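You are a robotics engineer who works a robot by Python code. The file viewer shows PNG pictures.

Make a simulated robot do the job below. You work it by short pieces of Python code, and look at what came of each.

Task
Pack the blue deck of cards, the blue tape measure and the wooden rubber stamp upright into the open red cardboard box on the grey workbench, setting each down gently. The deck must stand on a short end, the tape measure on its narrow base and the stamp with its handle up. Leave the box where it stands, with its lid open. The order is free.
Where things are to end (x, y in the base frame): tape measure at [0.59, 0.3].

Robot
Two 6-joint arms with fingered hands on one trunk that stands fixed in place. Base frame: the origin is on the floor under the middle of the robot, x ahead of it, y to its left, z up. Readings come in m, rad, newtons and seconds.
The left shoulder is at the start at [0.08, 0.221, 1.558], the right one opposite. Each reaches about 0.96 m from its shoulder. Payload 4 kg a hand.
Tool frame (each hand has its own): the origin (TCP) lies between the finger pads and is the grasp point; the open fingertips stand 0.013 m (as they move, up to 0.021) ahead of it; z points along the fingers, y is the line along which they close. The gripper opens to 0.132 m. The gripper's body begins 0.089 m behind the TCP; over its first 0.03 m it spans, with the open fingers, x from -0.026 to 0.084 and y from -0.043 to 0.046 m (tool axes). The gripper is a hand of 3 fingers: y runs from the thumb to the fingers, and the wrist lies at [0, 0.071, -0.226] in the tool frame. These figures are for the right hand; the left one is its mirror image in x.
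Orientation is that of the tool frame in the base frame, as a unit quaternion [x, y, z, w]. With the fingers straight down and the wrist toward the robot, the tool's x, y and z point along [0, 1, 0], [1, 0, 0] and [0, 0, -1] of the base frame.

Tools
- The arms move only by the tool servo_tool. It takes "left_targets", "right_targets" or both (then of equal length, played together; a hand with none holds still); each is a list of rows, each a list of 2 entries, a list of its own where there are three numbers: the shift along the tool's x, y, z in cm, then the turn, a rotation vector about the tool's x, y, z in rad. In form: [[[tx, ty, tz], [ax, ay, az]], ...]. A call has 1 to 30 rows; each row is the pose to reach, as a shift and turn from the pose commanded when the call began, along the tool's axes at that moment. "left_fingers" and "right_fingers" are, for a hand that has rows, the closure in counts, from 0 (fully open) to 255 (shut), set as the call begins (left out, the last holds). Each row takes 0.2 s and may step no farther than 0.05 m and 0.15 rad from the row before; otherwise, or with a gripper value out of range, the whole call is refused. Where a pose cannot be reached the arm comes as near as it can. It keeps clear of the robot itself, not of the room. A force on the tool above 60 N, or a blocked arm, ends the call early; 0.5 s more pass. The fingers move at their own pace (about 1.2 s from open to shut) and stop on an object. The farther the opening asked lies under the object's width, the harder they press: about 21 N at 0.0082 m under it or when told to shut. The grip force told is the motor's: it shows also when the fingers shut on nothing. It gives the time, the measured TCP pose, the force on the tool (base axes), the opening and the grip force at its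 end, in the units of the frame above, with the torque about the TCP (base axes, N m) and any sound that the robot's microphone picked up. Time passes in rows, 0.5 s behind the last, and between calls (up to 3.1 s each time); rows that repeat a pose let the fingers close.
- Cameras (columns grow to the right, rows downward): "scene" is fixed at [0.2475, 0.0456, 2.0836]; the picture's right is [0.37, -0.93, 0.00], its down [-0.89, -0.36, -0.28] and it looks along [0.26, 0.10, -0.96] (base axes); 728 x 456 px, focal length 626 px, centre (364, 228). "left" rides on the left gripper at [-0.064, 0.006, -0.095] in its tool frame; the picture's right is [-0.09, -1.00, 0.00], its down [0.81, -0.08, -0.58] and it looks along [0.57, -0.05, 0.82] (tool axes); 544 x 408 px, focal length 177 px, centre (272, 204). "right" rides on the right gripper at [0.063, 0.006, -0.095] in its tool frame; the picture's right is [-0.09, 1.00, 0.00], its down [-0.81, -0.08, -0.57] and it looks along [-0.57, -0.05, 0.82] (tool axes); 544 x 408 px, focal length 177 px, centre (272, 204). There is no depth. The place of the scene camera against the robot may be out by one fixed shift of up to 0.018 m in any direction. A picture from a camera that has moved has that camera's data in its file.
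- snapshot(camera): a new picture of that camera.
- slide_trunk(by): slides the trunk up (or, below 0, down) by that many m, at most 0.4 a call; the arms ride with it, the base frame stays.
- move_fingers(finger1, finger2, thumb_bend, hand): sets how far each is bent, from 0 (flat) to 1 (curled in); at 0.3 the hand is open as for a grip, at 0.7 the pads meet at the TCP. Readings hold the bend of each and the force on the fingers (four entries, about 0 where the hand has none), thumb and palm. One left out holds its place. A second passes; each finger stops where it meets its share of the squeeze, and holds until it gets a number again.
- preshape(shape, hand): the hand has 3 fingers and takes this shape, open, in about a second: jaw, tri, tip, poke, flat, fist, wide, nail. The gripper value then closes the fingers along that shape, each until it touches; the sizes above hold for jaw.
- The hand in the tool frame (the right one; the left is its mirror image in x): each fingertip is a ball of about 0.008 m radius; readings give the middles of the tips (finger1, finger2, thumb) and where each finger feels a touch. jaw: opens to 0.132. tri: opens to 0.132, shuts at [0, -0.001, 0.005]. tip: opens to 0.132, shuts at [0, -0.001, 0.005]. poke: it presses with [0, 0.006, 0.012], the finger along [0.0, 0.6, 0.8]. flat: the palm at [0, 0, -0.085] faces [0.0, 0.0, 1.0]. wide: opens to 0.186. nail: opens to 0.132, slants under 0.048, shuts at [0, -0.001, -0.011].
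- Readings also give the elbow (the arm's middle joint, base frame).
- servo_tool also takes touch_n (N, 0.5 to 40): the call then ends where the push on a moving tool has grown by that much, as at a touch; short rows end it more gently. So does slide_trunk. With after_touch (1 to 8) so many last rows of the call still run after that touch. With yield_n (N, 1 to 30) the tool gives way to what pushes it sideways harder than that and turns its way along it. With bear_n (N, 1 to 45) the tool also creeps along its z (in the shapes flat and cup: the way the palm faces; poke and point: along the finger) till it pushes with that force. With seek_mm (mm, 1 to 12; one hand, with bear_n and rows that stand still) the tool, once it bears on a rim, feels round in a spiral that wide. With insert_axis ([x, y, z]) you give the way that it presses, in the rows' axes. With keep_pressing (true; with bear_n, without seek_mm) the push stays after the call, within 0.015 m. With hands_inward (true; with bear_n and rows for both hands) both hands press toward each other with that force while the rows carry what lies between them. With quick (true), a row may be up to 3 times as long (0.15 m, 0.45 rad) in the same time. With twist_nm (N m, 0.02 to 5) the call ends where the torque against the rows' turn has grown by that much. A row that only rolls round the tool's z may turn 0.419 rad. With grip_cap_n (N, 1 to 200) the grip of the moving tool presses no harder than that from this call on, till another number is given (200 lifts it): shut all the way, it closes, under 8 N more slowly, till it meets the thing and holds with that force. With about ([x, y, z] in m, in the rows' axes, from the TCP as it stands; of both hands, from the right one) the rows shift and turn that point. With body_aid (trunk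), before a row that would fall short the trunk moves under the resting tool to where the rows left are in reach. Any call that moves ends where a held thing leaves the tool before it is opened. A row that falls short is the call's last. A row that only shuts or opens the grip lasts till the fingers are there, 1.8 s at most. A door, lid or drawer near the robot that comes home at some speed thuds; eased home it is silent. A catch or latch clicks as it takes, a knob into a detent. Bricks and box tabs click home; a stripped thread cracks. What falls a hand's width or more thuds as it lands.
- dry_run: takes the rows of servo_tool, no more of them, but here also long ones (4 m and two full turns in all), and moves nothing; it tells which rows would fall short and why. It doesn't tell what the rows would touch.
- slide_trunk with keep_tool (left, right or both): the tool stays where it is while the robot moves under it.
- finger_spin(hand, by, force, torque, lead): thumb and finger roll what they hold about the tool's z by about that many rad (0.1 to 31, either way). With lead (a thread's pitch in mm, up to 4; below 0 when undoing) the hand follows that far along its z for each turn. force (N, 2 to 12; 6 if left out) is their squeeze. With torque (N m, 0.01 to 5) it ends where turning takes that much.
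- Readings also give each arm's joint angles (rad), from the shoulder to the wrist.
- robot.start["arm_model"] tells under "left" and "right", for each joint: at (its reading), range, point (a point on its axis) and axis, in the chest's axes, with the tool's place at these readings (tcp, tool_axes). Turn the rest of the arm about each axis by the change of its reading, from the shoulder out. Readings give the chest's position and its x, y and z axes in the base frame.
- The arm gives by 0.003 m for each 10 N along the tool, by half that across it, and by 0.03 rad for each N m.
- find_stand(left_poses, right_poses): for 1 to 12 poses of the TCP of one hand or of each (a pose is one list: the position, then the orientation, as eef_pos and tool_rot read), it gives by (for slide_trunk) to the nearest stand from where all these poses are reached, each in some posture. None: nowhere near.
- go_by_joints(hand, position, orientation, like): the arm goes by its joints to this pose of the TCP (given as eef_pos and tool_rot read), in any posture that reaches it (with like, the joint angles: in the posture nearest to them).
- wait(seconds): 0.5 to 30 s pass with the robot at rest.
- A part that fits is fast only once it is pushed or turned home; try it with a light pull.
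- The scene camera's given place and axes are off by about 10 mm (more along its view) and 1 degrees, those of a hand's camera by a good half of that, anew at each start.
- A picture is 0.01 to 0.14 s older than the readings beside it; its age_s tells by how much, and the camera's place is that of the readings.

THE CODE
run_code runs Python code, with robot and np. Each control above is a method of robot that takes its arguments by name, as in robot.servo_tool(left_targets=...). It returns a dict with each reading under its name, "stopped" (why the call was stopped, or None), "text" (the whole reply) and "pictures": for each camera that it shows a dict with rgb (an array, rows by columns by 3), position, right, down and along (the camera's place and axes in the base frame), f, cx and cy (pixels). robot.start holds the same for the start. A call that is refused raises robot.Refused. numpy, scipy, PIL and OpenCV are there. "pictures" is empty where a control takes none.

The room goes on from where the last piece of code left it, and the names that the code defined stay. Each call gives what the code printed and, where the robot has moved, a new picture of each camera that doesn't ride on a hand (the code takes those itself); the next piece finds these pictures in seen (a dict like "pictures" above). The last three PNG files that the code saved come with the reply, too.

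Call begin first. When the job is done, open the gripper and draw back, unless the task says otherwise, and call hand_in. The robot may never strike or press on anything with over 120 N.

Request:
begin()

```text
The code runs in /workdir/runs/start0.
time: 0.0
left_eef_pos: [0.1906, 0.7575, 1.0243]
left_tool_rot: [0.707, 0.707, -0.001, 0.001]
left_force: [-0.8, 0.7, 0.2]
left_torque: [-0.01, -0.04, 0.02]
left_gripper_width: 0.1318
left_finger_force: 0.1
left_shape: jaw
left_bend: [0.3, 0.3, 0.3]
left_finger forces: [0.0, 0.1, 0.0, 0.0, 0.0, 0.0]
left_fingertips: [[-0.0117, 0.074, 0.0049], [0.0123, 0.0741, 0.0051], [0.0004, -0.0743, 0.0044]]
left_joint angles: [1.25, 0.522, 0.0, 1.159, -0.688, -1.861, -1.391]
left_elbow: [0.1489, 0.4282, 1.2529]
right_eef_pos: [0.5998, -0.2203, 0.943]
right_tool_rot: [0.707, 0.707, -0.002, 0.0]
right_force: [0.2, 0.0, 1.0]
right_torque: [0.0, -0.01, -0.01]
right_gripper_width: 0.1319
right_finger_force: 0.0
right_shape: jaw
right_bend: [0.3, 0.3, 0.3]
right_finger forces: [0.0, 0.0, 0.1, 0.0, 0.0, 0.0]
right_fingertips: [[0.0112, 0.0739, 0.0051], [-0.0113, 0.0741, 0.0045], [-0.0001, -0.0747, 0.004]]
right_joint angles: [0.0, 0.684, 0.0, 0.635, 0.0, -2.016, -0.002]
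right_elbow: [0.3463, -0.2185, 1.2932]
trunk travel left (down, up): [-0.811, 0.029]
chest position: [0.0038, 0.0019, 1.5585]
chest axes: [[1.0, 0.0, -0.0024], [0.0, 1.0, -0.0014], [0.0024, 0.0014, 1.0]]
at 0 s; pictures: scene
```

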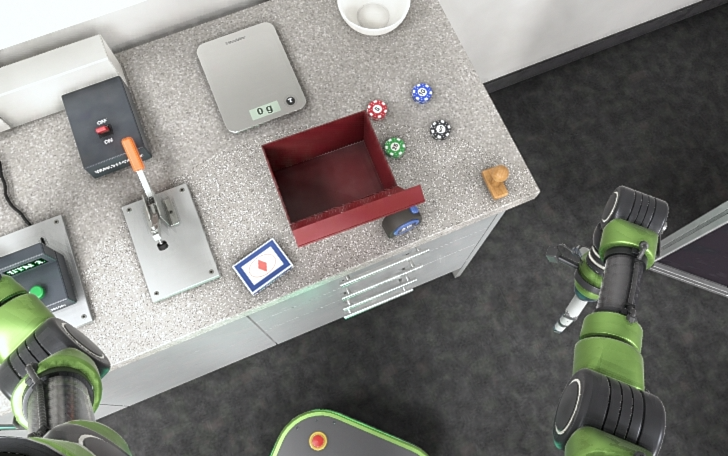

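```python
import json
print(robot.start.keys())
for k,v in robot.start.items():
    if k not in('pictures','text'): print(k,v)
p=robot.start['pictures']
for c in p:
    print(c,{k:v for k,v in p[c].items() if k!='rgb'})
from PIL import Image
import cv2
def save(rgb,name,box=None,s=1):
    im=Image.fromarray(np.asarray(rgb).astype(np.uint8))
    if box: im=im.crop(box)
    im=im.resize((int(im.width*s),int(im.height*s)),Image.LANCZOS)
    im.save(name)
save(p['scene']['rgb'],'a.png',(210,70,550,310),4)
r=robot.snapshot(camera='left');save(r['pictures']['left']['rgb'],'l.png',s=2)
r=robot.snapshot(camera='right');save(r['pictures']['right']['rgb'],'r.png',s=2)
```

```text
dict_keys(['stopped', 'text', 'time', 'left_eef_pos', 'left_tool_rot', 'left_force', 'left_torque', 'left_gripper_width', 'left_finger_force', 'left_shape', 'left_bend', 'left_finger forces', 'left_fingertips', 'left_joint angles', 'left_elbow', 'right_eef_pos', 'right_tool_rot', 'right_force', 'right_torque', 'right_gripper_width', 'right_finger_force', 'right_shape', 'right_bend', 'right_finger forces', 'right_fingertips', 'right_joint angles', 'right_elbow', 'trunk travel left (down, up)', 'chest position', 'chest axes', 'pictures', 'arm_model'])
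stopped None
time 0.0
left_eef_pos [0.1906, 0.7575, 1.0243]
left_tool_rot [0.707, 0.707, -0.001, 0.001]
left_force [-0.8, 0.7, 0.2]
left_torque [-0.01, -0.04, 0.02]
left_gripper_width 0.1318
left_finger_force 0.1
left_shape jaw
left_bend [0.3, 0.3, 0.3]
left_finger forces [0.0, 0.1, 0.0, 0.0, 0.0, 0.0]
left_fingertips [[-0.0117, 0.074, 0.0049], [0.0123, 0.0741, 0.0051], [0.0004, -0.0743, 0.0044]]
left_joint angles [1.25, 0.522, 0.0, 1.159, -0.688, -1.861, -1.391]
left_elbow [0.1489, 0.4282, 1.2529]
right_eef_pos [0.5998, -0.2203, 0.943]
right_tool_rot [0.707, 0.707, -0.002, 0.0]
right_force [0.2, 0.0, 1.0]
right_torque [0.0, -0.01, -0.01]
right_gripper_width 0.1319
right_finger_force 0.0
right_shape jaw
right_bend [0.3, 0.3, 0.3]
right_finger forces [0.0, 0.0, 0.1, 0.0, 0.0, 0.0]
right_fingertips [[0.0112, 0.0739, 0.0051], [-0.0113, 0.0741, 0.0045], [-0.0001, -0.0747, 0.004]]
right_joint angles [0.0, 0.684, 0.0, 0.635, 0.0, -2.016, -0.002]
right_elbow [0.3463, -0.2185, 1.2932]
trunk travel left (down, up) [-0.811, 0.029]
chest position [0.0038, 0.0019, 1.5585]
chest axes [[1.0, 0.0, -0.0024], [0.0, 1.0, -0.0014], [0.0024, 0.0014, 1.0]]
arm_model {'left': {'at': [1.24896, 0.52203, 0.0, 1.15907, -0.68818, -1.8607, -1.39173], 'range': [[-1.8675, 1.8675], [-1.15192, 2.16421], [0.0, 0.0], [0.03491, 2.56563], [-2.86234, 2.86234], [-2.00713, 2.00713], [-3.00197, 3.00197]], 'point': [[0.076, 0.2184, 0.1042], [0.0762, 0.2186, 0.0006], [0.0942, 0.272, -0.0968], [0.1465, 0.4276, -0.305], [0.1823, 0.5348, -0.3304], [0.2553, 0.7541, -0.3043], [0.2106, 0.7542, -0.3581]], 'axis': [[-0.0024, -0.0014, 1.0], [0.9487, -0.3162, 0.0018], [0.0, 0.0, 0.0], [0.9487, -0.3162, 0.0018], [-0.314, -0.9427, -0.1123], [0.7564, -0.177, -0.6297], [0.6396, -0.0014, 0.7687]], 'slides': [False, False, False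, False, False, False, False], 'tcp': [0.1856, 0.7545, -0.5302], 'tool_axes': [[0.0, 1.0, 0.0018], [1.0, -0.0001, 0.0042], [0.0042, 0.0018, -1.0]]}, 'right': {'at': [0.00087, 0.68399, 0.0, 0.63547, -0.00035, -2.01638, -0.00105], 'range': [[-1.8675, 1.8675], [-1.15192, 2.16421], [0.0, 0.0], [0.03491, 2.56563], [-2.86234, 2.86234], [-2.00713, 2.00713], [-3.00197, 3.00197]], 'point': [[0.076, -0.2232, 0.1036], [0.0762, -0.2231, 0.0], [0.1475, -0.223, -0.087], [0.3432, -0.2229, -0.266], [0.44, -0.2229, -0.3297], [0.6654, -0.223, -0.387], [0.6206, -0.2229, -0.4408]], 'axis': [[0.0024, 0.0014, -1.0], [-0.0009, -1.0, -0.0014], [0.0, 0.0, 0.0], [-0.0009, -1.0, -0.0014], [0.9692, -0.0005, -0.2463], [-0.0008, -1.0, -0.0012], [-0.64, 0.0014, -0.7684]], 'slides': [False, False, False, False, False, False, False], 'tcp': [0.5955, -0.2226, -0.6129], 'tool_axes': [[0.0, 1.0, 0.0018], [1.0, 0.0, 0.0036], [0.0036, 0.0018, -1.0]]}}
scene {'position': array([0.2475, 0.0456, 2.0836]), 'right': array([ 0.3713, -0.9285,  0.    ]), 'down': array([-0.8911, -0.3563, -0.281 ]), 'along': array([ 0.2609,  0.1043, -0.9597]), 'f': 626.4, 'cx': 364.0, 'cy': 228.0, 'age_s': 0.019}
right {'position': array([ 0.6055, -0.1565,  1.0381]), 'right': array([ 0.9957, -0.0927, -0.0021]), 'down': array([-0.0746, -0.8135,  0.5767]), 'along': array([-0.0551, -0.574 , -0.817 ]), 'f': 176.8, 'cx': 272.0, 'cy': 204.0, 'age_s': 0.044}
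left {'position': array([0.1965, 0.6949, 1.1197]), 'right': array([-9.956e-01, -9.380e-02,  3.000e-04]), 'down': array([-0.0766,  0.8153,  0.5741]), 'along': array([-0.0542,  0.5715, -0.8188]), 'f': 176.8, 'cx': 272.0, 'cy': 204.0, 'age_s': 0.045}
at 0 s; pictures: a.png, l.png, r.png
```

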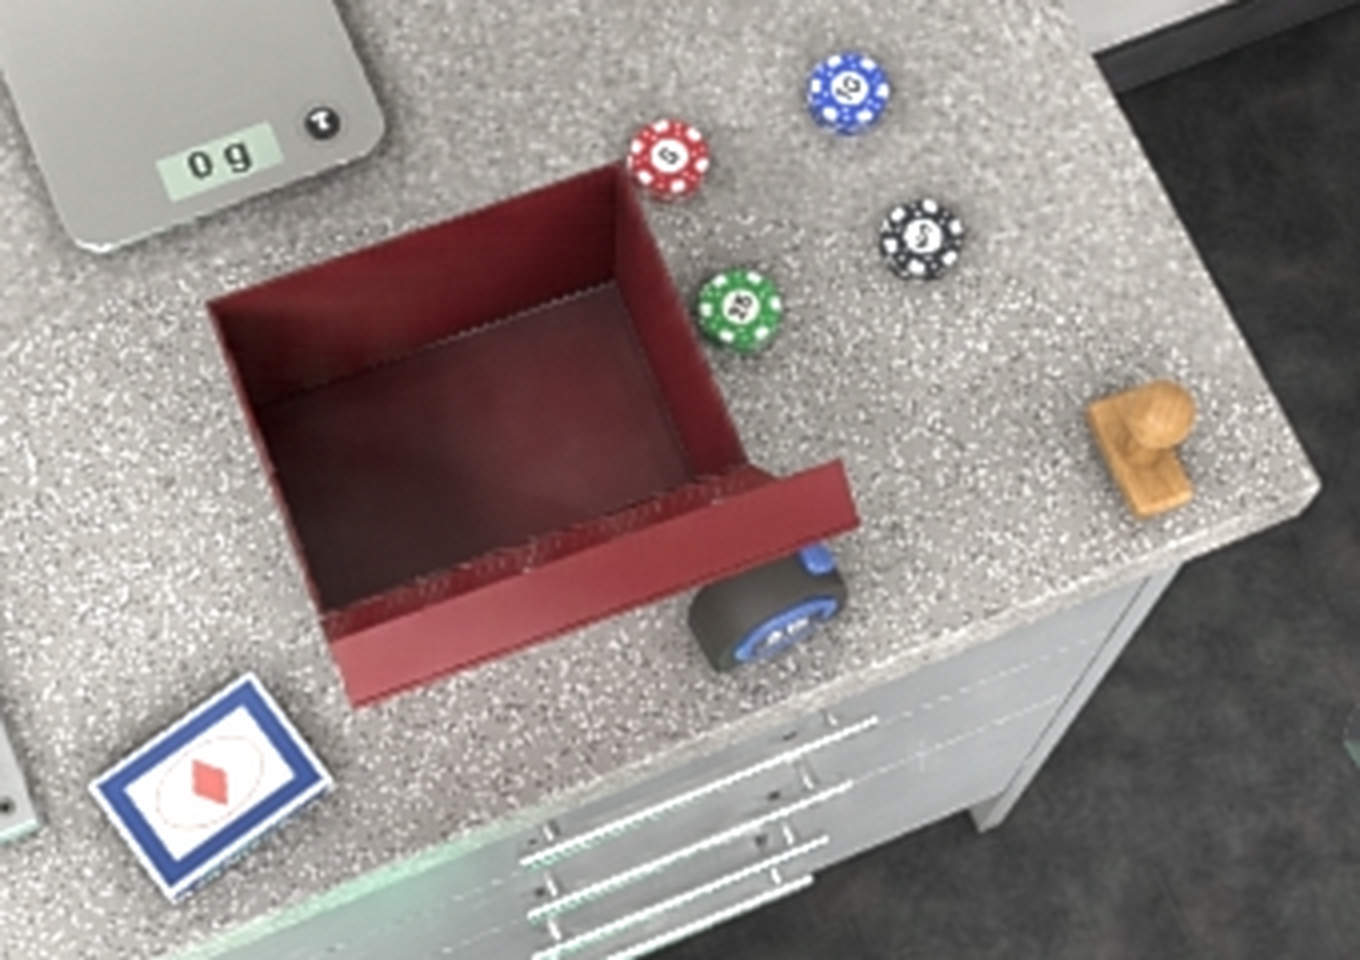

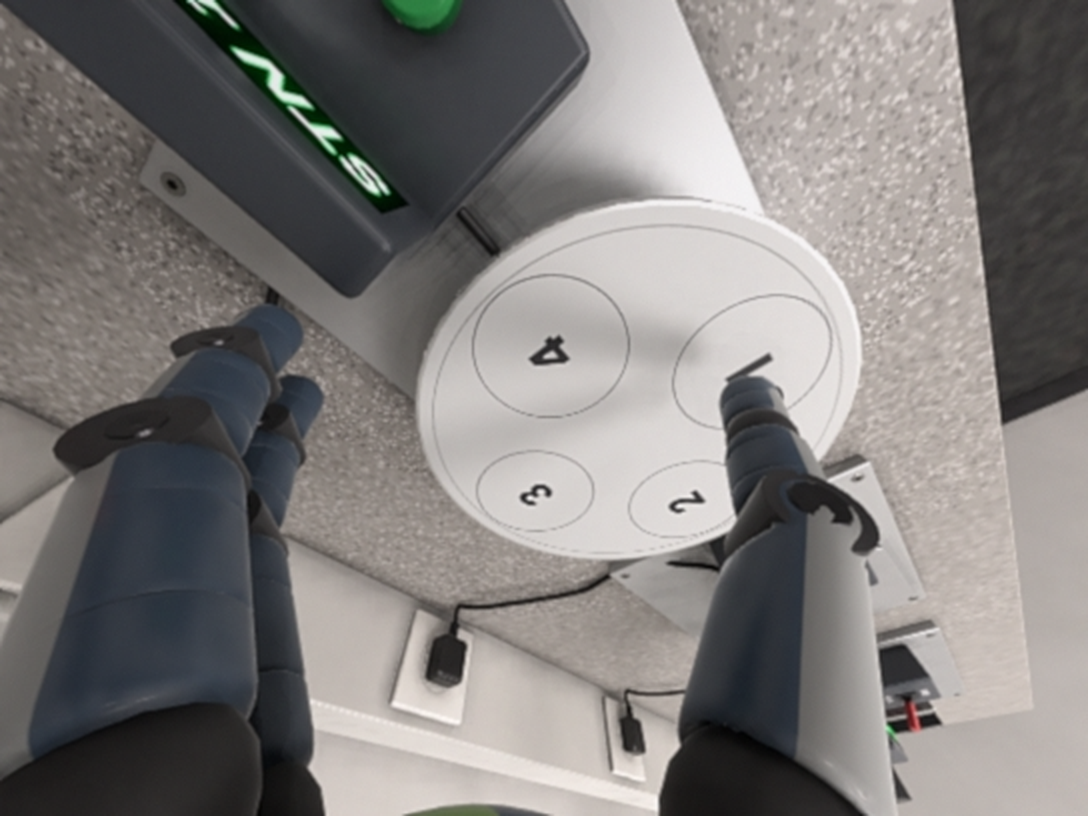

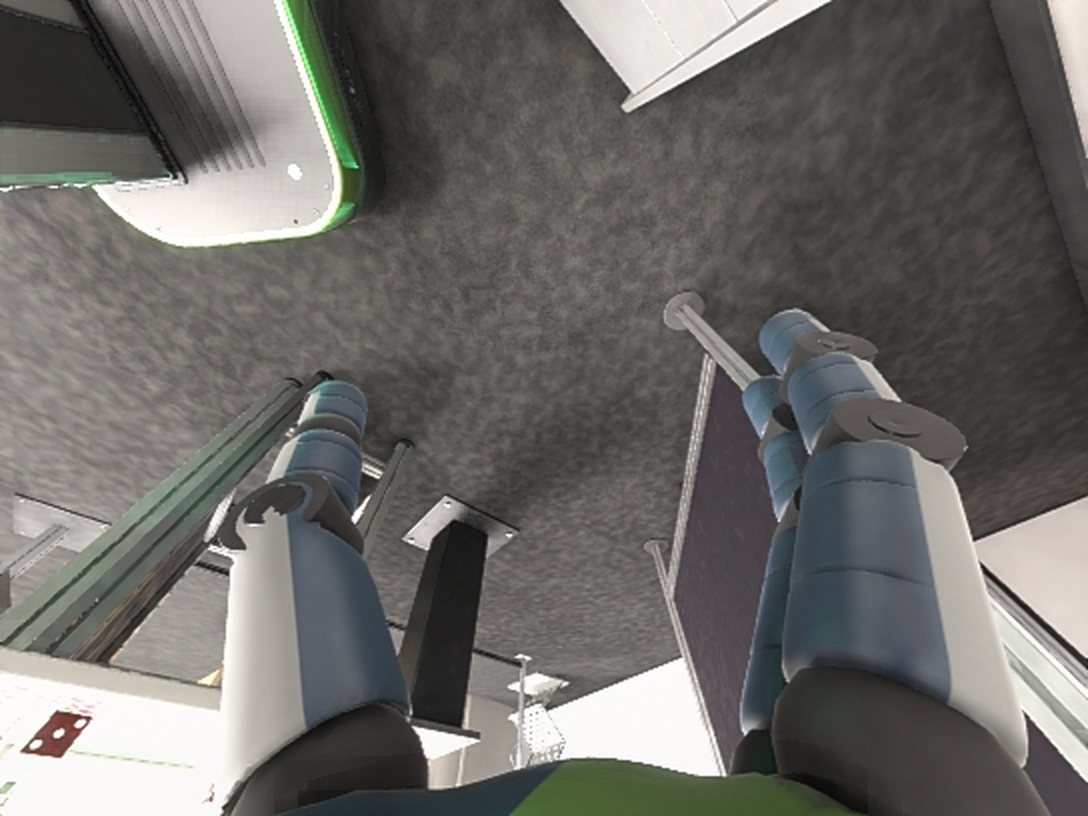

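```python
from scipy.spatial.transform import Rotation as Rot, Slerp
np.set_printoptions(precision=4,suppress=True)
def ray(P,u,v):
    d=np.array(P['along'])+np.array(P['right'])*(u-P['cx'])/P['f']+np.array(P['down'])*(v-P['cy'])/P['f']
    return np.array(P['position']),d/np.linalg.norm(d)
def bp(P,u,v,z):
    o,d=ray(P,u,v); return o+d*(z-o[2])/d[2]
def proj(P,X):
    d=np.array(X)-np.array(P['position']); a=d@P['along']
    return np.array([P['cx']+P['f']*(d@P['right'])/a,P['cy']+P['f']*(d@P['down'])/a])
def tri(obs):
    A=np.zeros((3,3));b=np.zeros(3)
    for P,u,v in obs:
        o,d=ray(P,u,v);M=np.eye(3)-np.outer(d,d);A+=M;b+=M@o
    X=np.linalg.solve(A,b)
    return X,[np.round(proj(P,X)-[u,v],1) for P,u,v in obs]
S0=robot.start['pictures']['scene']
def z4(u,v): return 210+u/4,70+v/4
for z in (0.85,0.9):
    print('z',z)
    for n,(u,v) in dict(deckA=(90,788),deckB=(250,675),deckC=(333,780),deckD=(175,900),floorFR=(613,283),floorFL=(258,408),stamp=(1140,460),tape=(770,620),corner=(1320,485),edge=(190,958),chipg=(740,308)).items():
        print(n,bp(S0,*z4(u,v),z))
    print('tape target px',proj(S0,[.59,.3,z]))
print(robot.start['text'])
```

```text
z 0.85
deckA [0.4084 0.3953 0.85  ]
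deckB [0.4923 0.3446 0.85  ]
deckC [0.4577 0.2833 0.85  ]
deckD [0.3724 0.3318 0.85  ]
floorFR [0.7629 0.2534 0.85  ]
floorFL [0.627  0.4004 0.85  ]
stamp [ 0.7718 -0.0402  0.85  ]
tape [0.6182 0.1086 0.85  ]
corner [ 0.7935 -0.1318  0.85  ]
edge [0.3488 0.3128 0.85  ]
chipg [0.7746 0.1851 0.85  ]
tape target px [311.4505 204.2877]
z 0.9
deckA [0.4019 0.3812 0.9   ]
deckB [0.4823 0.3325 0.9   ]
deckC [0.4491 0.2737 0.9   ]
deckD [0.3674 0.3202 0.9   ]
floorFR [0.742  0.2449 0.9   ]
floorFL [0.6116 0.386  0.9   ]
stamp [ 0.7506 -0.0367  0.9   ]
tape [0.6032 0.106  0.9   ]
corner [ 0.7714 -0.1247  0.9   ]
edge [0.3447 0.302  0.9   ]
chipg [0.7532 0.1795 0.9   ]
tape target px [309.4361 196.3481]
time: 0.0
left_eef_pos: [0.1906, 0.7575, 1.0243]
left_tool_rot: [0.707, 0.707, -0.001, 0.001]
left_force: [-0.8, 0.7, 0.2]
left_torque: [-0.01, -0.04, 0.02]
left_gripper_width: 0.1318
left_finger_force: 0.1
left_shape: jaw
left_bend: [0.3, 0.3, 0.3]
left_finger forces: [0.0, 0.1, 0.0, 0.0, 0.0, 0.0]
left_fingertips: [[-0.0117, 0.074, 0.0049], [0.0123, 0.0741, 0.0051], [0.0004, -0.0743, 0.0044]]
left_joint angles: [1.25, 0.522, 0.0, 1.159, -0.688, -1.861, -1.391]
left_elbow: [0.1489, 0.4282, 1.2529]
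right_eef_pos: [0.5998, -0.2203, 0.943]
right_tool_rot: [0.707, 0.707, -0.002, 0.0]
right_force: [0.2, 0.0, 1.0]
right_torque: [0.0, -0.01, -0.01]
right_gripper_width: 0.1319
right_finger_force: 0.0
right_shape: jaw
right_bend: [0.3, 0.3, 0.3]
right_finger forces: [0.0, 0.0, 0.1, 0.0, 0.0, 0.0]
right_fingertips: [[0.0112, 0.0739, 0.0051], [-0.0113, 0.0741, 0.0045], [-0.0001, -0.0747, 0.004]]
right_joint angles: [0.0, 0.684, 0.0, 0.635, 0.0, -2.016, -0.002]
right_elbow: [0.3463, -0.2185, 1.2932]
trunk travel left (down, up): [-0.811, 0.029]
chest position: [0.0038, 0.0019, 1.5585]
chest axes: [[1.0, 0.0, -0.0024], [0.0, 1.0, -0.0014], [0.0024, 0.0014, 1.0]]
at 0 s; pictures: none, as the robot has not moved
```

```python
from scipy.optimize import least_squares
last=dict(robot.start)
def upd(r):
    for k,v in r.items():
        if k not in('pictures',): last[k]=v
    return r
def pose(h): return np.array(last[h+'_eef_pos']),Rot.from_quat(last[h+'_tool_rot']).as_matrix()
def show(h,r=None):
    p,R=pose(h)
    print(f"t={last['time']} {h} stop={last['stopped']} p={p} z={R[:,2]} y={R[:,1]} F={last[h+'_force']} T={last[h+'_torque']} w={last[h+'_gripper_width']} gf={last[h+'_finger_force']} ff={last[h+'_finger forces']} q={last[h+'_joint angles']}")
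    if r is not None:
        for l in r['text'].split('\n'):
            if not l.startswith(('left_','right_','time','trunk','chest')): print('   >',l)
def Rzy(z,y):
    z=np.array(z,float);z/=np.linalg.norm(z);y=np.array(y,float);y-=z*(y@z);y/=np.linalg.norm(y)
    return np.column_stack([np.cross(y,z),y,z])
def Rdown(yaw_deg):
    a=np.radians(yaw_deg);return Rzy([0,0,-1],[np.cos(a),np.sin(a),0])
def mkrows(p0,R0,wps,step=0.03,astep=0.1,ease=True):
    rows=[];pa,Ra=p0,R0
    for pb,Rb in wps:
        pb=np.array(pb,float)
        rv=Rot.from_matrix(Ra.T@Rb).as_rotvec()
        n=max(1,int(np.ceil(max(np.linalg.norm(pb-pa)/step,np.linalg.norm(rv)/astep))))
        for i in range(1,n+1):
            t=i/n;p=pa+(pb-pa)*t;R=Ra@Rot.from_rotvec(rv*t).as_matrix()
            rows.append((p,R))
        pa,Ra=pb,Rb
    return rows
def rel(p0,R0,rows):
    return [[list(map(float,R0.T@(p-p0)*100)),list(map(float,Rot.from_matrix(R0.T@R).as_rotvec()))] for p,R in rows]
def go(h,wps,step=0.03,astep=0.1,fingers=None,quiet=False,**kw):
    p0,R0=pose(h);rows=mkrows(p0,R0,wps,step,astep)
    while rows:
        ch,rows=rows[:30],rows[30:]
        p0,R0=pose(h)
        a={h+'_targets':rel(p0,R0,ch)}
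        if fingers is not None: a[h+'_fingers']=fingers
        r=upd(robot.servo_tool(**a,**kw))
        if r['stopped']: break
    if not quiet: show(h,r)
    return r
def dry(h,wps):
    p0,R0=pose(h)
    r=robot.dry_run(**{h+'_targets':rel(p0,R0,[(np.array(p),R) for p,R in wps])});print(r['text'])
AM=robot.start['arm_model']
def fk(h,q,cz=None):
    m=AM[h];C=np.array(last['chest axes']).T;c=np.array(last['chest position'],float)
    if cz is not None:c[2]=cz
    R=np.eye(3);t=np.zeros(3);pts=[]
    for i in range(7):
        P=np.array(m['point'][i]);pts.append(R@P+t)
        ax=np.array(m['axis'][i])
        if np.linalg.norm(ax)<.5: continue
        Ri=Rot.from_rotvec(ax/np.linalg.norm(ax)*(q[i]-m['at'][i])).as_matrix()
        t=t+R@(P-Ri@P);R=R@Ri
    p=R@np.array(m['tcp'])+t;Rt=R@np.array(m['tool_axes']).T
    return c+C@p,C@Rt,[c+C@x for x in pts]
J=[0,1,3,4,5,6]
def ik(h,p,R,q0=None,cz=None):
    if q0 is None:q0=last[h+'_joint angles']
    rg=np.array(AM[h]['range'])[J]
    def f(x):
        q=np.zeros(7);q[J]=x;pp,RR,_=fk(h,q,cz)
        return np.r_[(pp-p)*5,Rot.from_matrix(RR@R.T).as_rotvec()]
    s=least_squares(f,np.clip(np.array(q0)[J],rg[:,0]+1e-4,rg[:,1]-1e-4),bounds=(rg[:,0],rg[:,1]),max_nfev=60)
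    q=np.zeros(7);q[J]=s.x
    return q,np.linalg.norm(s.fun)
def ikall(h,p,R,cz=None,n=12):
    rg=np.array(AM[h]['range']);out=[];rs=np.random.RandomState(0)
    for i in range(n):
        q0=last[h+'_joint angles'] if i==0 else rg[:,0]+(rg[:,1]-rg[:,0])*rs.rand(7)
        q,e=ik(h,np.array(p),R,q0,cz)
        if e<2e-3 and not any(np.abs(q-o).max()<.05 for o in out): out.append(q)
    return out
PICS={}
def snap(cam,name=None,s=2,box=None):
    r=robot.snapshot(camera=cam);P=r['pictures'][cam]
    if name: PICS[name]=P; save(P['rgb'],name+'.png',box,s)
    return P
for h in('left','right'):
    print(fk(h,last[h+'_joint angles'])[:2])
    print(fk(h,last[h+'_joint angles'])[2])
for h,p,yaw in[('right',[.6,-.1,1.1],0),('right',[.6,-.1,1.1],180),('right',[.6,-.1,1.1],120),('right',[.6,-.1,1.1],-120),('right',[.6,-.1,1.1],90),('left',[.4,.4,1.15],0),('left',[.4,.4,1.15],-90),('left',[.4,.4,1.15],-140),('left',[.6,.3,1.2],-47),('left',[.6,.3,1.2],43)]:
    print(h,p,yaw,ikall(h,p,Rdown(yaw)))
```

```text
(array([0.1876, 0.7557, 1.0268]), array([[-0.0018,  1.    ,  0.0019],
       [ 1.    ,  0.0017,  0.0005],
       [ 0.0005,  0.0019, -1.    ]]))
[array([0.0801, 0.2204, 1.6622]), array([0.08  , 0.2205, 1.5586]), array([0.0977, 0.2738, 1.4611]), array([0.1493, 0.4291, 1.2525]), array([0.185 , 0.5363, 1.2269]), array([0.2578, 0.7558, 1.2525]), array([0.213 , 0.7557, 1.1988])]
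(array([ 0.5978, -0.2209,  0.9443]), array([[-0.0015,  1.    ,  0.0011],
       [ 1.    ,  0.0015,  0.0014],
       [ 0.0013,  0.0011, -1.    ]]))
[array([ 0.08  , -0.2212,  1.6622]), array([ 0.08  , -0.2212,  1.5586]), array([ 0.1511, -0.2212,  1.4715]), array([ 0.3464, -0.2211,  1.292 ]), array([ 0.443 , -0.2211,  1.228 ]), array([ 0.6682, -0.2211,  1.1701]), array([ 0.6233, -0.2211,  1.1164])]
right [0.6, -0.1, 1.1] 0 []
right [0.6, -0.1, 1.1] 180 [array([-0.2633,  0.2838,  0.    ,  1.7422, -0.1725, -1.3484, -2.8996])]
right [0.6, -0.1, 1.1] 120 [array([-0.36  ,  0.4178,  0.    ,  1.541 , -0.7028, -1.765 , -1.9451]), array([-0.36  ,  0.4178,  0.    ,  1.5408,  2.4387,  1.7649,  1.1966])]
right [0.6, -0.1, 1.1] -120 [array([-0.1229,  0.3417,  0.    ,  1.6573,  0.539 , -1.5367,  2.3283]), array([-0.123 ,  0.3417,  0.    ,  1.6572, -2.6027,  1.5367, -0.8132])]
right [0.6, -0.1, 1.1] 90 []
left [0.4, 0.4, 1.15] 0 []
left [0.4, 0.4, 1.15] -90 [array([ 0.3279,  0.0353,  0.    ,  2.2319, -0.7014, -1.9099, -2.2626]), array([0.3279, 0.0354, 0.    , 2.2315, 2.4402, 1.9097, 0.879 ])]
left [0.4, 0.4, 1.15] -140 [array([ 0.4673, -0.0661,  0.    ,  2.3447, -0.1476, -1.5935, -2.9668])]
left [0.6, 0.3, 1.2] -47 []
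left [0.6, 0.3, 1.2] 43 []
at 0 s; pictures: none, as the robot has not moved
```

```python
P=robot.start['pictures']['right']
print('pole',bp(P,683/2,312/2,0),bp(P,655/2,545/2,0),'cabinet foot',bp(P,627/2,108/2,0))
import time
t=time.time()
def yawmap(h,p,cz=None,st=20):
    s=''
    for yaw in range(-180,180,st):
        a=ikall(h,p,Rdown(yaw),cz,n=4)
        if a: s+=f' {yaw}'
    return s
for h,p in[('right',[.75,-.04,.95]),('right',[.6,.1,.95]),('right',[.66,.25,.95]),('right',[.66,.25,1.15]),('right',[.59,.3,.95]),('right',[.6,-.2,1.1]),('left',[.42,.33,.95]),('left',[.42,.33,1.15]),('left',[.59,.3,.95]),('left',[.59,.3,1.15]),('left',[.6,.1,.95]),('left',[.75,-.04,.95]),('left',[.19,.75,1.15])]:
    print(h,p,yawmap(h,p))
print(time.time()-t)
```

```text
pole [ 0.9854 -0.5716  0.    ] [ 1.0048 -1.7607  0.    ] cabinet foot [ 0.7977 -0.0815  0.    ]
right [0.75, -0.04, 0.95] 
right [0.6, 0.1, 0.95]  -180 -140 -120 -100 -80 140 160
right [0.66, 0.25, 0.95] 
right [0.66, 0.25, 1.15]  -180 -160 -120 -100
right [0.59, 0.3, 0.95] 
right [0.6, -0.2, 1.1]  -160 -140 -120 -100 100 120 140 160
left [0.42, 0.33, 0.95]  -180 -140 -120 -100 -80 -60 100 120 140 160
left [0.42, 0.33, 1.15]  -180 -140 -120 -100 140 160
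left [0.59, 0.3, 0.95]  -180 -160 -140 -120 -100 -80 -60 -40 40 60 80 100 120 140 160
left [0.59, 0.3, 1.15]  -180 -160 -140 -120 -100 120 140 160
left [0.6, 0.1, 0.95]  -160 -140 -120 -100 -80 -60 -40 -20 0 20 40 60 80 100 120 140 160
left [0.75, -0.04, 0.95] 
left [0.19, 0.75, 1.15]  -180 -160 -140 -80 -60 -40 -20
65.46608805656433
at 0 s; pictures: none, as the robot has not moved
```

```python
def rot(ax,a):
    x,y,z=ax;K=np.array([[0,-z,y],[z,0,-x],[-y,x,0]]);return np.eye(3)+np.sin(a)*K+(1-np.cos(a))*K@K
def nrm(v): v=np.array(v,float);return v/np.linalg.norm(v)
def pk1(w,u,v):
    u=u-w*(w@u);v=v-w*(w@v);return np.arctan2(w@np.cross(u,v),u@v)
def wrap(a): return (a+np.pi)%(2*np.pi)-np.pi
def aik(h,p,R,cz=None,lim=True):
    m=AM[h];C=np.array(last['chest axes']).T;c=np.array(last['chest position'],float)
    if cz is not None:c[2]=cz
    pc=C.T@(np.array(p)-c);Rc=C.T@R
    T0=np.array(m['tool_axes']).T;W0=np.array(m['point'][5]);wl=T0.T@(W0-np.array(m['tcp']))
    W=pc+Rc@wl;at=np.array(m['at']);A=[nrm(a) if np.linalg.norm(a)>.5 else None for a in m['axis']]
    Sh=np.array(m['point'][1]);E=np.array(m['point'][3])
    d0=pk1(A[0],W0-Sh,W-Sh);R0=rot(A[0],d0);Wl=R0.T@(W-Sh)
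    a=E-Sh;b=W0-E;a=a-A[3]*(a@A[3]);b=b-A[3]*(b@A[3]);la,lb=np.linalg.norm(a),np.linalg.norm(b);D=np.linalg.norm(Wl)
    cs=(D*D-la*la-lb*lb)/(2*la*lb)
    if abs(cs)>1:return []
    th0=pk1(A[3],a,b);d3=np.sign(th0)*np.arccos(cs)-th0
    d1=pk1(A[1],a+rot(A[3],d3)@b,Wl)
    Ra=R0@rot(A[1],d1)@rot(A[3],d3);Rw=Ra.T@Rc@T0.T
    tgt=Rw@A[6];c5=np.clip(tgt@A[4],-1,1);t5=pk1(A[5],A[4],A[6]);out=[]
    for s in(1,-1):
        d5=s*np.arccos(c5)-t5;R5=rot(A[5],d5);d4=pk1(A[4],R5@A[6],tgt)
        R6=(rot(A[4],d4)@R5).T@Rw;d6=pk1(A[6],A[5],R6@A[5])
        q=wrap(at+np.array([d0,d1,0,d3,d4,d5,d6]));rg=np.array(m['range'])
        mg=np.minimum(q-rg[:,0],rg[:,1]-q)[J].min()
        if mg>0 or not lim: out.append((q,mg))
    return out
print(aik('right',[.6,-.1,1.1],Rdown(120)))
def yawmap(h,p,cz=None):
    s={-1:[],1:[]}
    for yaw in range(0,360,10):
        for q,mg in aik(h,p,Rdown(yaw),cz):
            if mg>.03:s[int(np.sign(q[5]))].append(yaw)
    def rr(l):
        o=[];
        for y in l:
            if o and y-o[-1][1]==10:o[-1][1]=y
            else:o.append([y,y])
        return o
    return f'neg {rr(s[-1])} pos {rr(s[1])}'
for cz in(1.558,1.46,1.36):
  print('cz',cz)
  for h,p in[('right',[.75,-.04,.95]),('right',[.75,-.04,1.15]),('right',[.6,.1,.95]),('right',[.6,.1,1.15]),('right',[.68,.24,.95]),('right',[.68,.24,1.15]),('right',[.59,.3,.95]),('right',[.59,.3,1.15]),('right',[.6,-.22,1.0]),('left',[.42,.33,.95]),('left',[.42,.33,1.15]),('left',[.62,.3,.95]),('left',[.62,.3,1.15]),('left',[.6,.1,.95]),('left',[.75,-.04,.95]),('left',[.19,.75,1.15])]:
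    print(' ',h,p,yawmap(h,p,cz))
```

```text
[(array([-0.3599,  0.4178,  0.    ,  1.5409,  2.4387,  1.765 ,  1.1964]), np.float64(0.24216198269422762)), (array([-0.3599,  0.4178,  0.    ,  1.5409, -0.7028, -1.7649, -1.9451]), np.float64(0.24224111128397174))]
cz 1.558
  right [0.75, -0.04, 0.95] neg [] pos []
  right [0.75, -0.04, 1.15] neg [[110, 180], [210, 280]] pos [[110, 170], [220, 280]]
  right [0.6, 0.1, 0.95] neg [[130, 200], [220, 290]] pos [[130, 190], [240, 290]]
  right [0.6, 0.1, 1.15] neg [[120, 200], [230, 310]] pos [[120, 180], [240, 310]]
  right [0.68, 0.24, 0.95] neg [] pos []
  right [0.68, 0.24, 1.15] neg [[190, 210], [230, 240]] pos [[190, 190], [240, 240]]
  right [0.59, 0.3, 0.95] neg [] pos []
  right [0.59, 0.3, 1.15] neg [[170, 210], [240, 280]] pos [[170, 200], [250, 280]]
  right [0.6, -0.22, 1.0] neg [[70, 170], [190, 290]] pos [[70, 150], [210, 290]]
  left [0.42, 0.33, 0.95] neg [[90, 190], [210, 300]] pos [[90, 170], [220, 300]]
  left [0.42, 0.33, 1.15] neg [[140, 180], [210, 260]] pos [[140, 170], [230, 260]]
  left [0.62, 0.3, 0.95] neg [[40, 180], [200, 340]] pos [[40, 160], [210, 330]]
  left [0.62, 0.3, 1.15] neg [[110, 170], [200, 270]] pos [[110, 160], [220, 270]]
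  left [0.6, 0.1, 0.95] neg [[0, 160], [180, 350]] pos [[20, 140], [190, 310]]
  left [0.75, -0.04, 0.95] neg [] pos []
  left [0.19, 0.75, 1.15] neg [[180, 240], [270, 340]] pos [[180, 230], [290, 340]]
cz 1.46
  right [0.75, -0.04, 0.95] neg [[140, 180], [210, 250]] pos [[140, 170], [220, 250]]
  right [0.75, -0.04, 1.15] neg [[90, 180], [210, 300]] pos [[90, 160], [230, 300]]
  right [0.6, 0.1, 0.95] neg [[80, 200], [220, 340]] pos [[80, 180], [240, 340]]
  right [0.6, 0.1, 1.15] neg [[130, 200], [230, 290]] pos [[130, 180], [240, 290]]
  right [0.68, 0.24, 0.95] neg [] pos []
  right [0.68, 0.24, 1.15] neg [[170, 200], [230, 270]] pos [[170, 190], [250, 270]]
  right [0.59, 0.3, 0.95] neg [[210, 210], [240, 240]] pos []
  right [0.59, 0.3, 1.15] neg [[150, 210], [240, 300]] pos [[150, 200], [260, 300]]
  right [0.6, -0.22, 1.0] neg [[90, 170], [190, 270]] pos [[90, 150], [210, 270]]
  left [0.42, 0.33, 0.95] neg [[110, 180], [210, 280]] pos [[110, 170], [220, 280]]
  left [0.42, 0.33, 1.15] neg [[180, 180], [220, 220]] pos [[220, 220]]
  left [0.62, 0.3, 0.95] neg [[80, 180], [200, 290]] pos [[80, 160], [220, 290]]
  left [0.62, 0.3, 1.15] neg [[130, 170], [210, 250]] pos [[130, 160], [220, 250]]
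  left [0.6, 0.1, 0.95] neg [[70, 150], [180, 270]] pos [[70, 140], [200, 270]]
  left [0.75, -0.04, 0.95] neg [[130, 150], [170, 190]] pos [[130, 140], [180, 190]]
  left [0.19, 0.75, 1.15] neg [[200, 240], [280, 320]] pos [[200, 230], [290, 320]]
cz 1.36
  right [0.75, -0.04, 0.95] neg [[110, 180], [210, 280]] pos [[110, 170], [220, 280]]
  right [0.75, -0.04, 1.15] neg [[100, 180], [210, 290]] pos [[100, 160], [230, 290]]
  right [0.6, 0.1, 0.95] neg [[120, 200], [230, 310]] pos [[120, 180], [240, 310]]
  right [0.6, 0.1, 1.15] neg [[150, 190], [230, 270]] pos [[150, 180], [240, 270]]
  right [0.68, 0.24, 0.95] neg [[190, 210], [230, 240]] pos [[190, 190], [240, 240]]
  right [0.68, 0.24, 1.15] neg [[170, 200], [230, 270]] pos [[170, 190], [250, 270]]
  right [0.59, 0.3, 0.95] neg [[170, 210], [240, 280]] pos [[170, 200], [250, 280]]
  right [0.59, 0.3, 1.15] neg [[150, 210], [240, 300]] pos [[150, 200], [260, 300]]
  right [0.6, -0.22, 1.0] neg [[110, 160], [200, 250]] pos [[110, 150], [210, 250]]
  left [0.42, 0.33, 0.95] neg [[130, 180], [210, 260]] pos [[130, 170], [230, 260]]
  left [0.42, 0.33, 1.15] neg [] pos []
  left [0.62, 0.3, 0.95] neg [[110, 170], [200, 270]] pos [[110, 160], [220, 270]]
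  left [0.62, 0.3, 1.15] neg [[160, 170], [210, 220]] pos [[160, 160], [220, 220]]
  left [0.6, 0.1, 0.95] neg [[90, 150], [180, 250]] pos [[90, 140], [200, 250]]
  left [0.75, -0.04, 0.95] neg [[90, 150], [170, 220]] pos [[90, 130], [190, 220]]
  left [0.19, 0.75, 1.15] neg [[230, 240], [280, 290]] pos [[230, 230], [290, 290]]
at 0 s; pictures: none, as the robot has not moved
```

```python
def check(h,wps,cz=None,start=None,q0=None,verbose=True):
    p0,R0=pose(h) if start is None else start
    q=np.array(last[h+'_joint angles'] if q0 is None else q0);worst=9;jump=0
    pa,Ra=p0,R0
    for w in wps:
        wm=9
        for p,R in mkrows(pa,Ra,[w],0.02,0.06):
            s=aik(h,p,R,cz,lim=False)
            if not s: print('  out of reach',p);return None
            qn,mg=min(s,key=lambda x:np.abs(wrap(x[0]-q)).sum())
            jump=max(jump,np.abs(qn-q).max());q=qn;wm=min(wm,mg)
        pa,Ra=np.array(w[0]),w[1];worst=min(worst,wm)
        pts=fk(h,q,cz)[2]
        if verbose:print(f'  {pa} margin {wm:.2f} jump {jump:.2f} q {np.round(q,2)} elbow {np.round(pts[3],2)} wrist {np.round(pts[5],2)}')
    return q
print('clamp',bp(S0,170,243,.9),'lever',[bp(S0,128,143,z) for z in(1.0,1.1,1.2)], 'pivot',bp(S0,152,205,1.0))
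wps=[([.2,.74,1.08],Rdown(-20)),([.22,.72,1.18],Rdown(-55)),([.28,.58,1.2],Rdown(-100)),([.38,.42,1.2],Rdown(-135))]
check('left',wps);dry('left',wps)
```

```text
clamp [0.4001 0.5151 0.9   ] lever [array([0.532 , 0.6364, 1.    ]), array([0.5057, 0.5819, 1.1   ]), array([0.4795, 0.5274, 1.2   ])] pivot [0.4392 0.5382 1.    ]
  [0.2  0.74 1.08] margin 0.16 jump 0.07 q [ 1.21  0.44  0.    1.45 -0.73 -1.82 -1.77] elbow [0.15 0.4  1.23] wrist [0.27 0.72 1.31]
  [0.22 0.72 1.18] margin 0.20 jump 0.07 q [ 1.18  0.4   0.    1.82 -0.58 -1.76 -2.39] elbow [0.15 0.39 1.23] wrist [0.26 0.66 1.41]
  [0.28 0.58 1.2 ] margin 0.12 jump 0.07 q [ 1.    0.14  0.    2.28 -0.26 -1.76 -2.88] elbow [0.13 0.3  1.19] wrist [0.27 0.51 1.43]
  [0.38 0.42 1.2 ] margin 0.02 jump 0.07 q [ 0.54  0.02  0.    2.44 -0.16 -1.77 -2.98] elbow [0.12 0.24 1.18] wrist [0.33 0.37 1.43]
every row is in reach
left fingertips at the last pose, as now bent (base frame): [[0.318, 0.374, 1.196], [0.335, 0.358, 1.195], [0.432, 0.471, 1.197]]
at 0 s; pictures: scene
```

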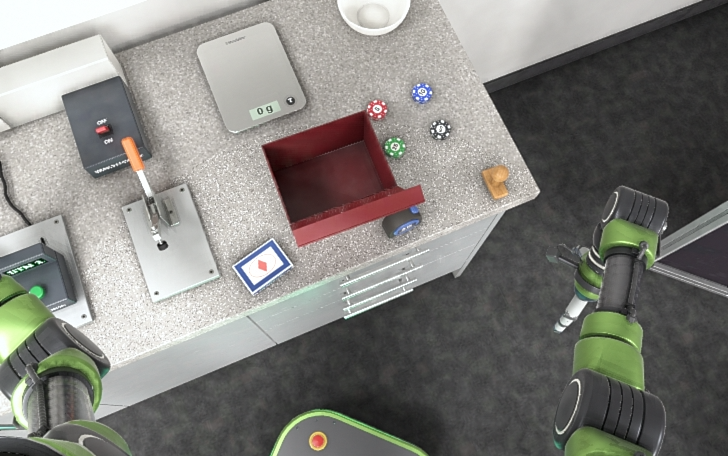

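```python
go('left',wps[:3],step=0.035,astep=0.11)
snap('left','L1')
go('left',[([.38,.42,1.19],Rdown(-130))])
snap('left','L2');
```

```text
t=4.8 left stop=None p=[0.2785 0.5773 1.2028] z=[-0.0022 -0.0018 -1.    ] y=[-0.1694 -0.9855  0.0022] F=[0.3, -0.8, 0.1] T=[0.0, 0.04, 0.02] w=0.1318 gf=0.0 ff=[0.0, 0.0, 0.0, 0.0, 0.0, 0.0] q=[1.002, 0.145, 0.0, 2.297, -0.257, -1.777, -2.883]
   > left joints allow a turn about the tool's z of: [0.175, -0.698]
t=6.8 left stop=None p=[0.3824 0.4189 1.1873] z=[-0.0024  0.0051 -1.    ] y=[-0.6446 -0.7645 -0.0024] F=[0.3, 0.2, 0.1] T=[-0.01, -0.02, 0.0] w=0.1318 gf=0.0 ff=[0.1, 0.0, 0.0, 0.1, 0.0, 0.0] q=[0.513, -0.007, 0.0, 2.424, -0.234, -1.74, -2.904]
   > left joints allow a turn about the tool's z of: [0.0, -0.698]
at 7 s; pictures: scene, L1.png, L2.png
```

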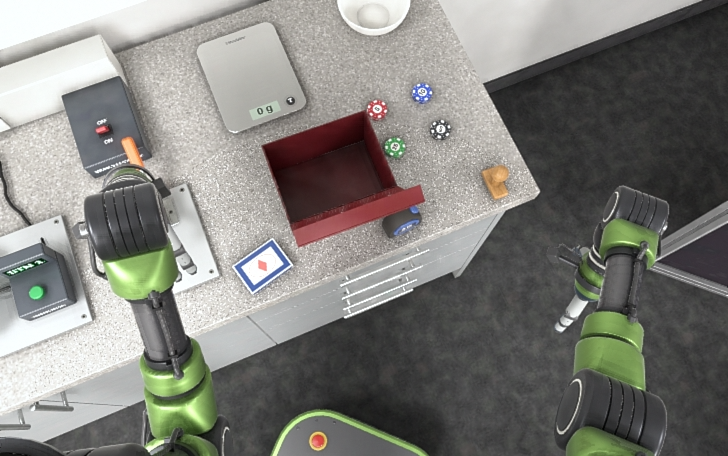

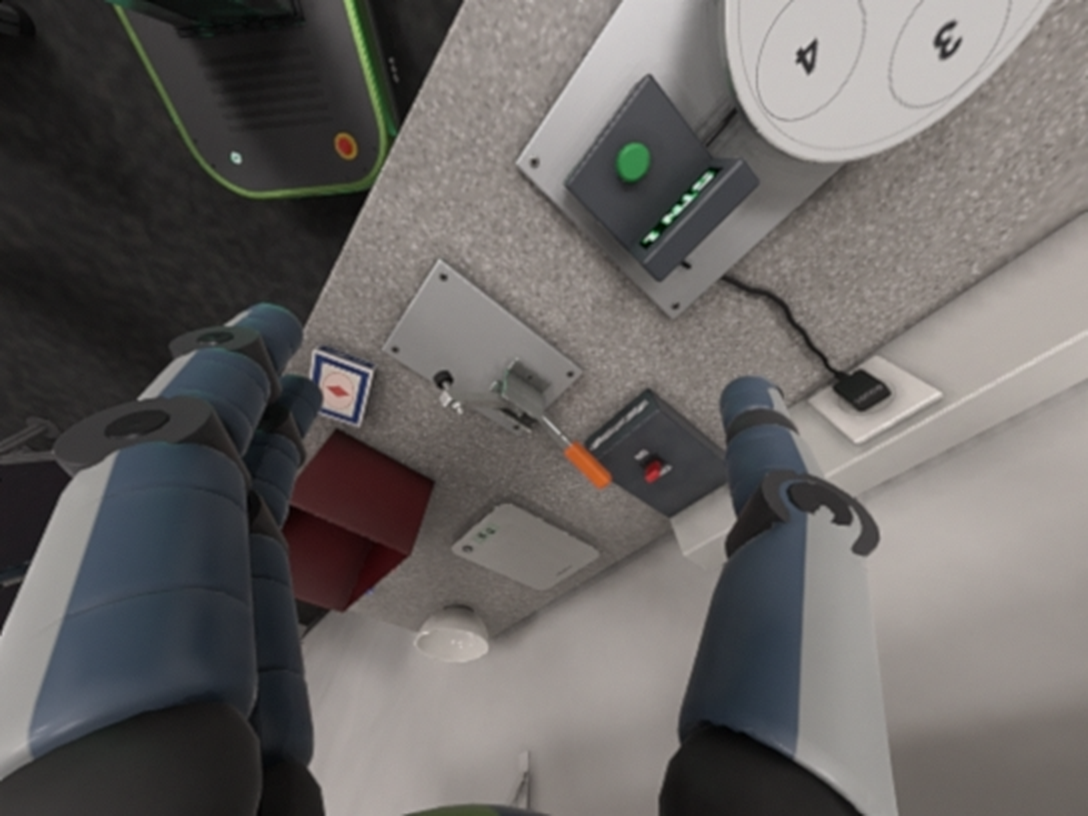

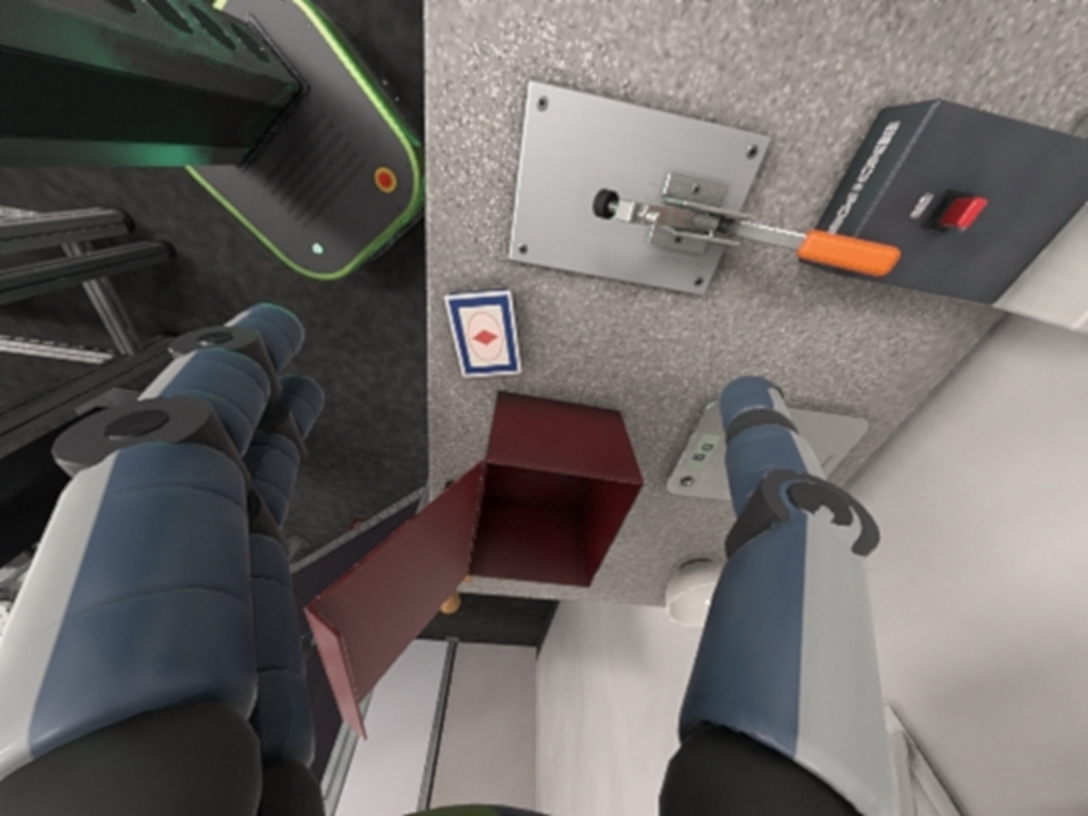

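```python
from PIL import ImageDraw
def crop(P,name,box,s=6,pts=None,lines=None,gam=1.0,grid=10):
    a=np.asarray(P['rgb']).astype(float)/255
    im=Image.fromarray((255*a**gam).astype(np.uint8)).crop(box);im=im.resize((im.width*s,im.height*s),Image.BICUBIC)
    d=ImageDraw.Draw(im)
    T=lambda u,v:((u-box[0])*s,(v-box[1])*s)
    for u in range((box[0]//grid+1)*grid,box[2],grid):
        x=T(u,0)[0];d.line([x,0,x,8],fill=(255,255,0));d.text((x+2,8),str(u),fill=(255,255,0))
    for v in range((box[1]//grid+1)*grid,box[3],grid):
        y=T(0,v)[1];d.line([0,y,8,y],fill=(255,255,0));d.text((9,y-5),str(v),fill=(255,255,0))
    for X in (pts if pts is not None else []):
        x,y=T(*proj(P,X));d.ellipse([x-3,y-3,x+3,y+3],outline=(0,255,0))
    for A,B in (lines or []):
        d.line([*T(*proj(P,A)),*T(*proj(P,B))],fill=(0,255,255))
    im.save(name+'.png')
PICS['S0']=S0
crop(PICS['L2'],'a',(140,130,340,380),4,gam=.7)
crop(PICS['L1'],'b',(130,120,310,320),5,gam=.7)
crop(S0,'c',(110,100,440,310),4,gam=.7)
```

```text
at 7 s; pictures: a.png, b.png, c.png
```

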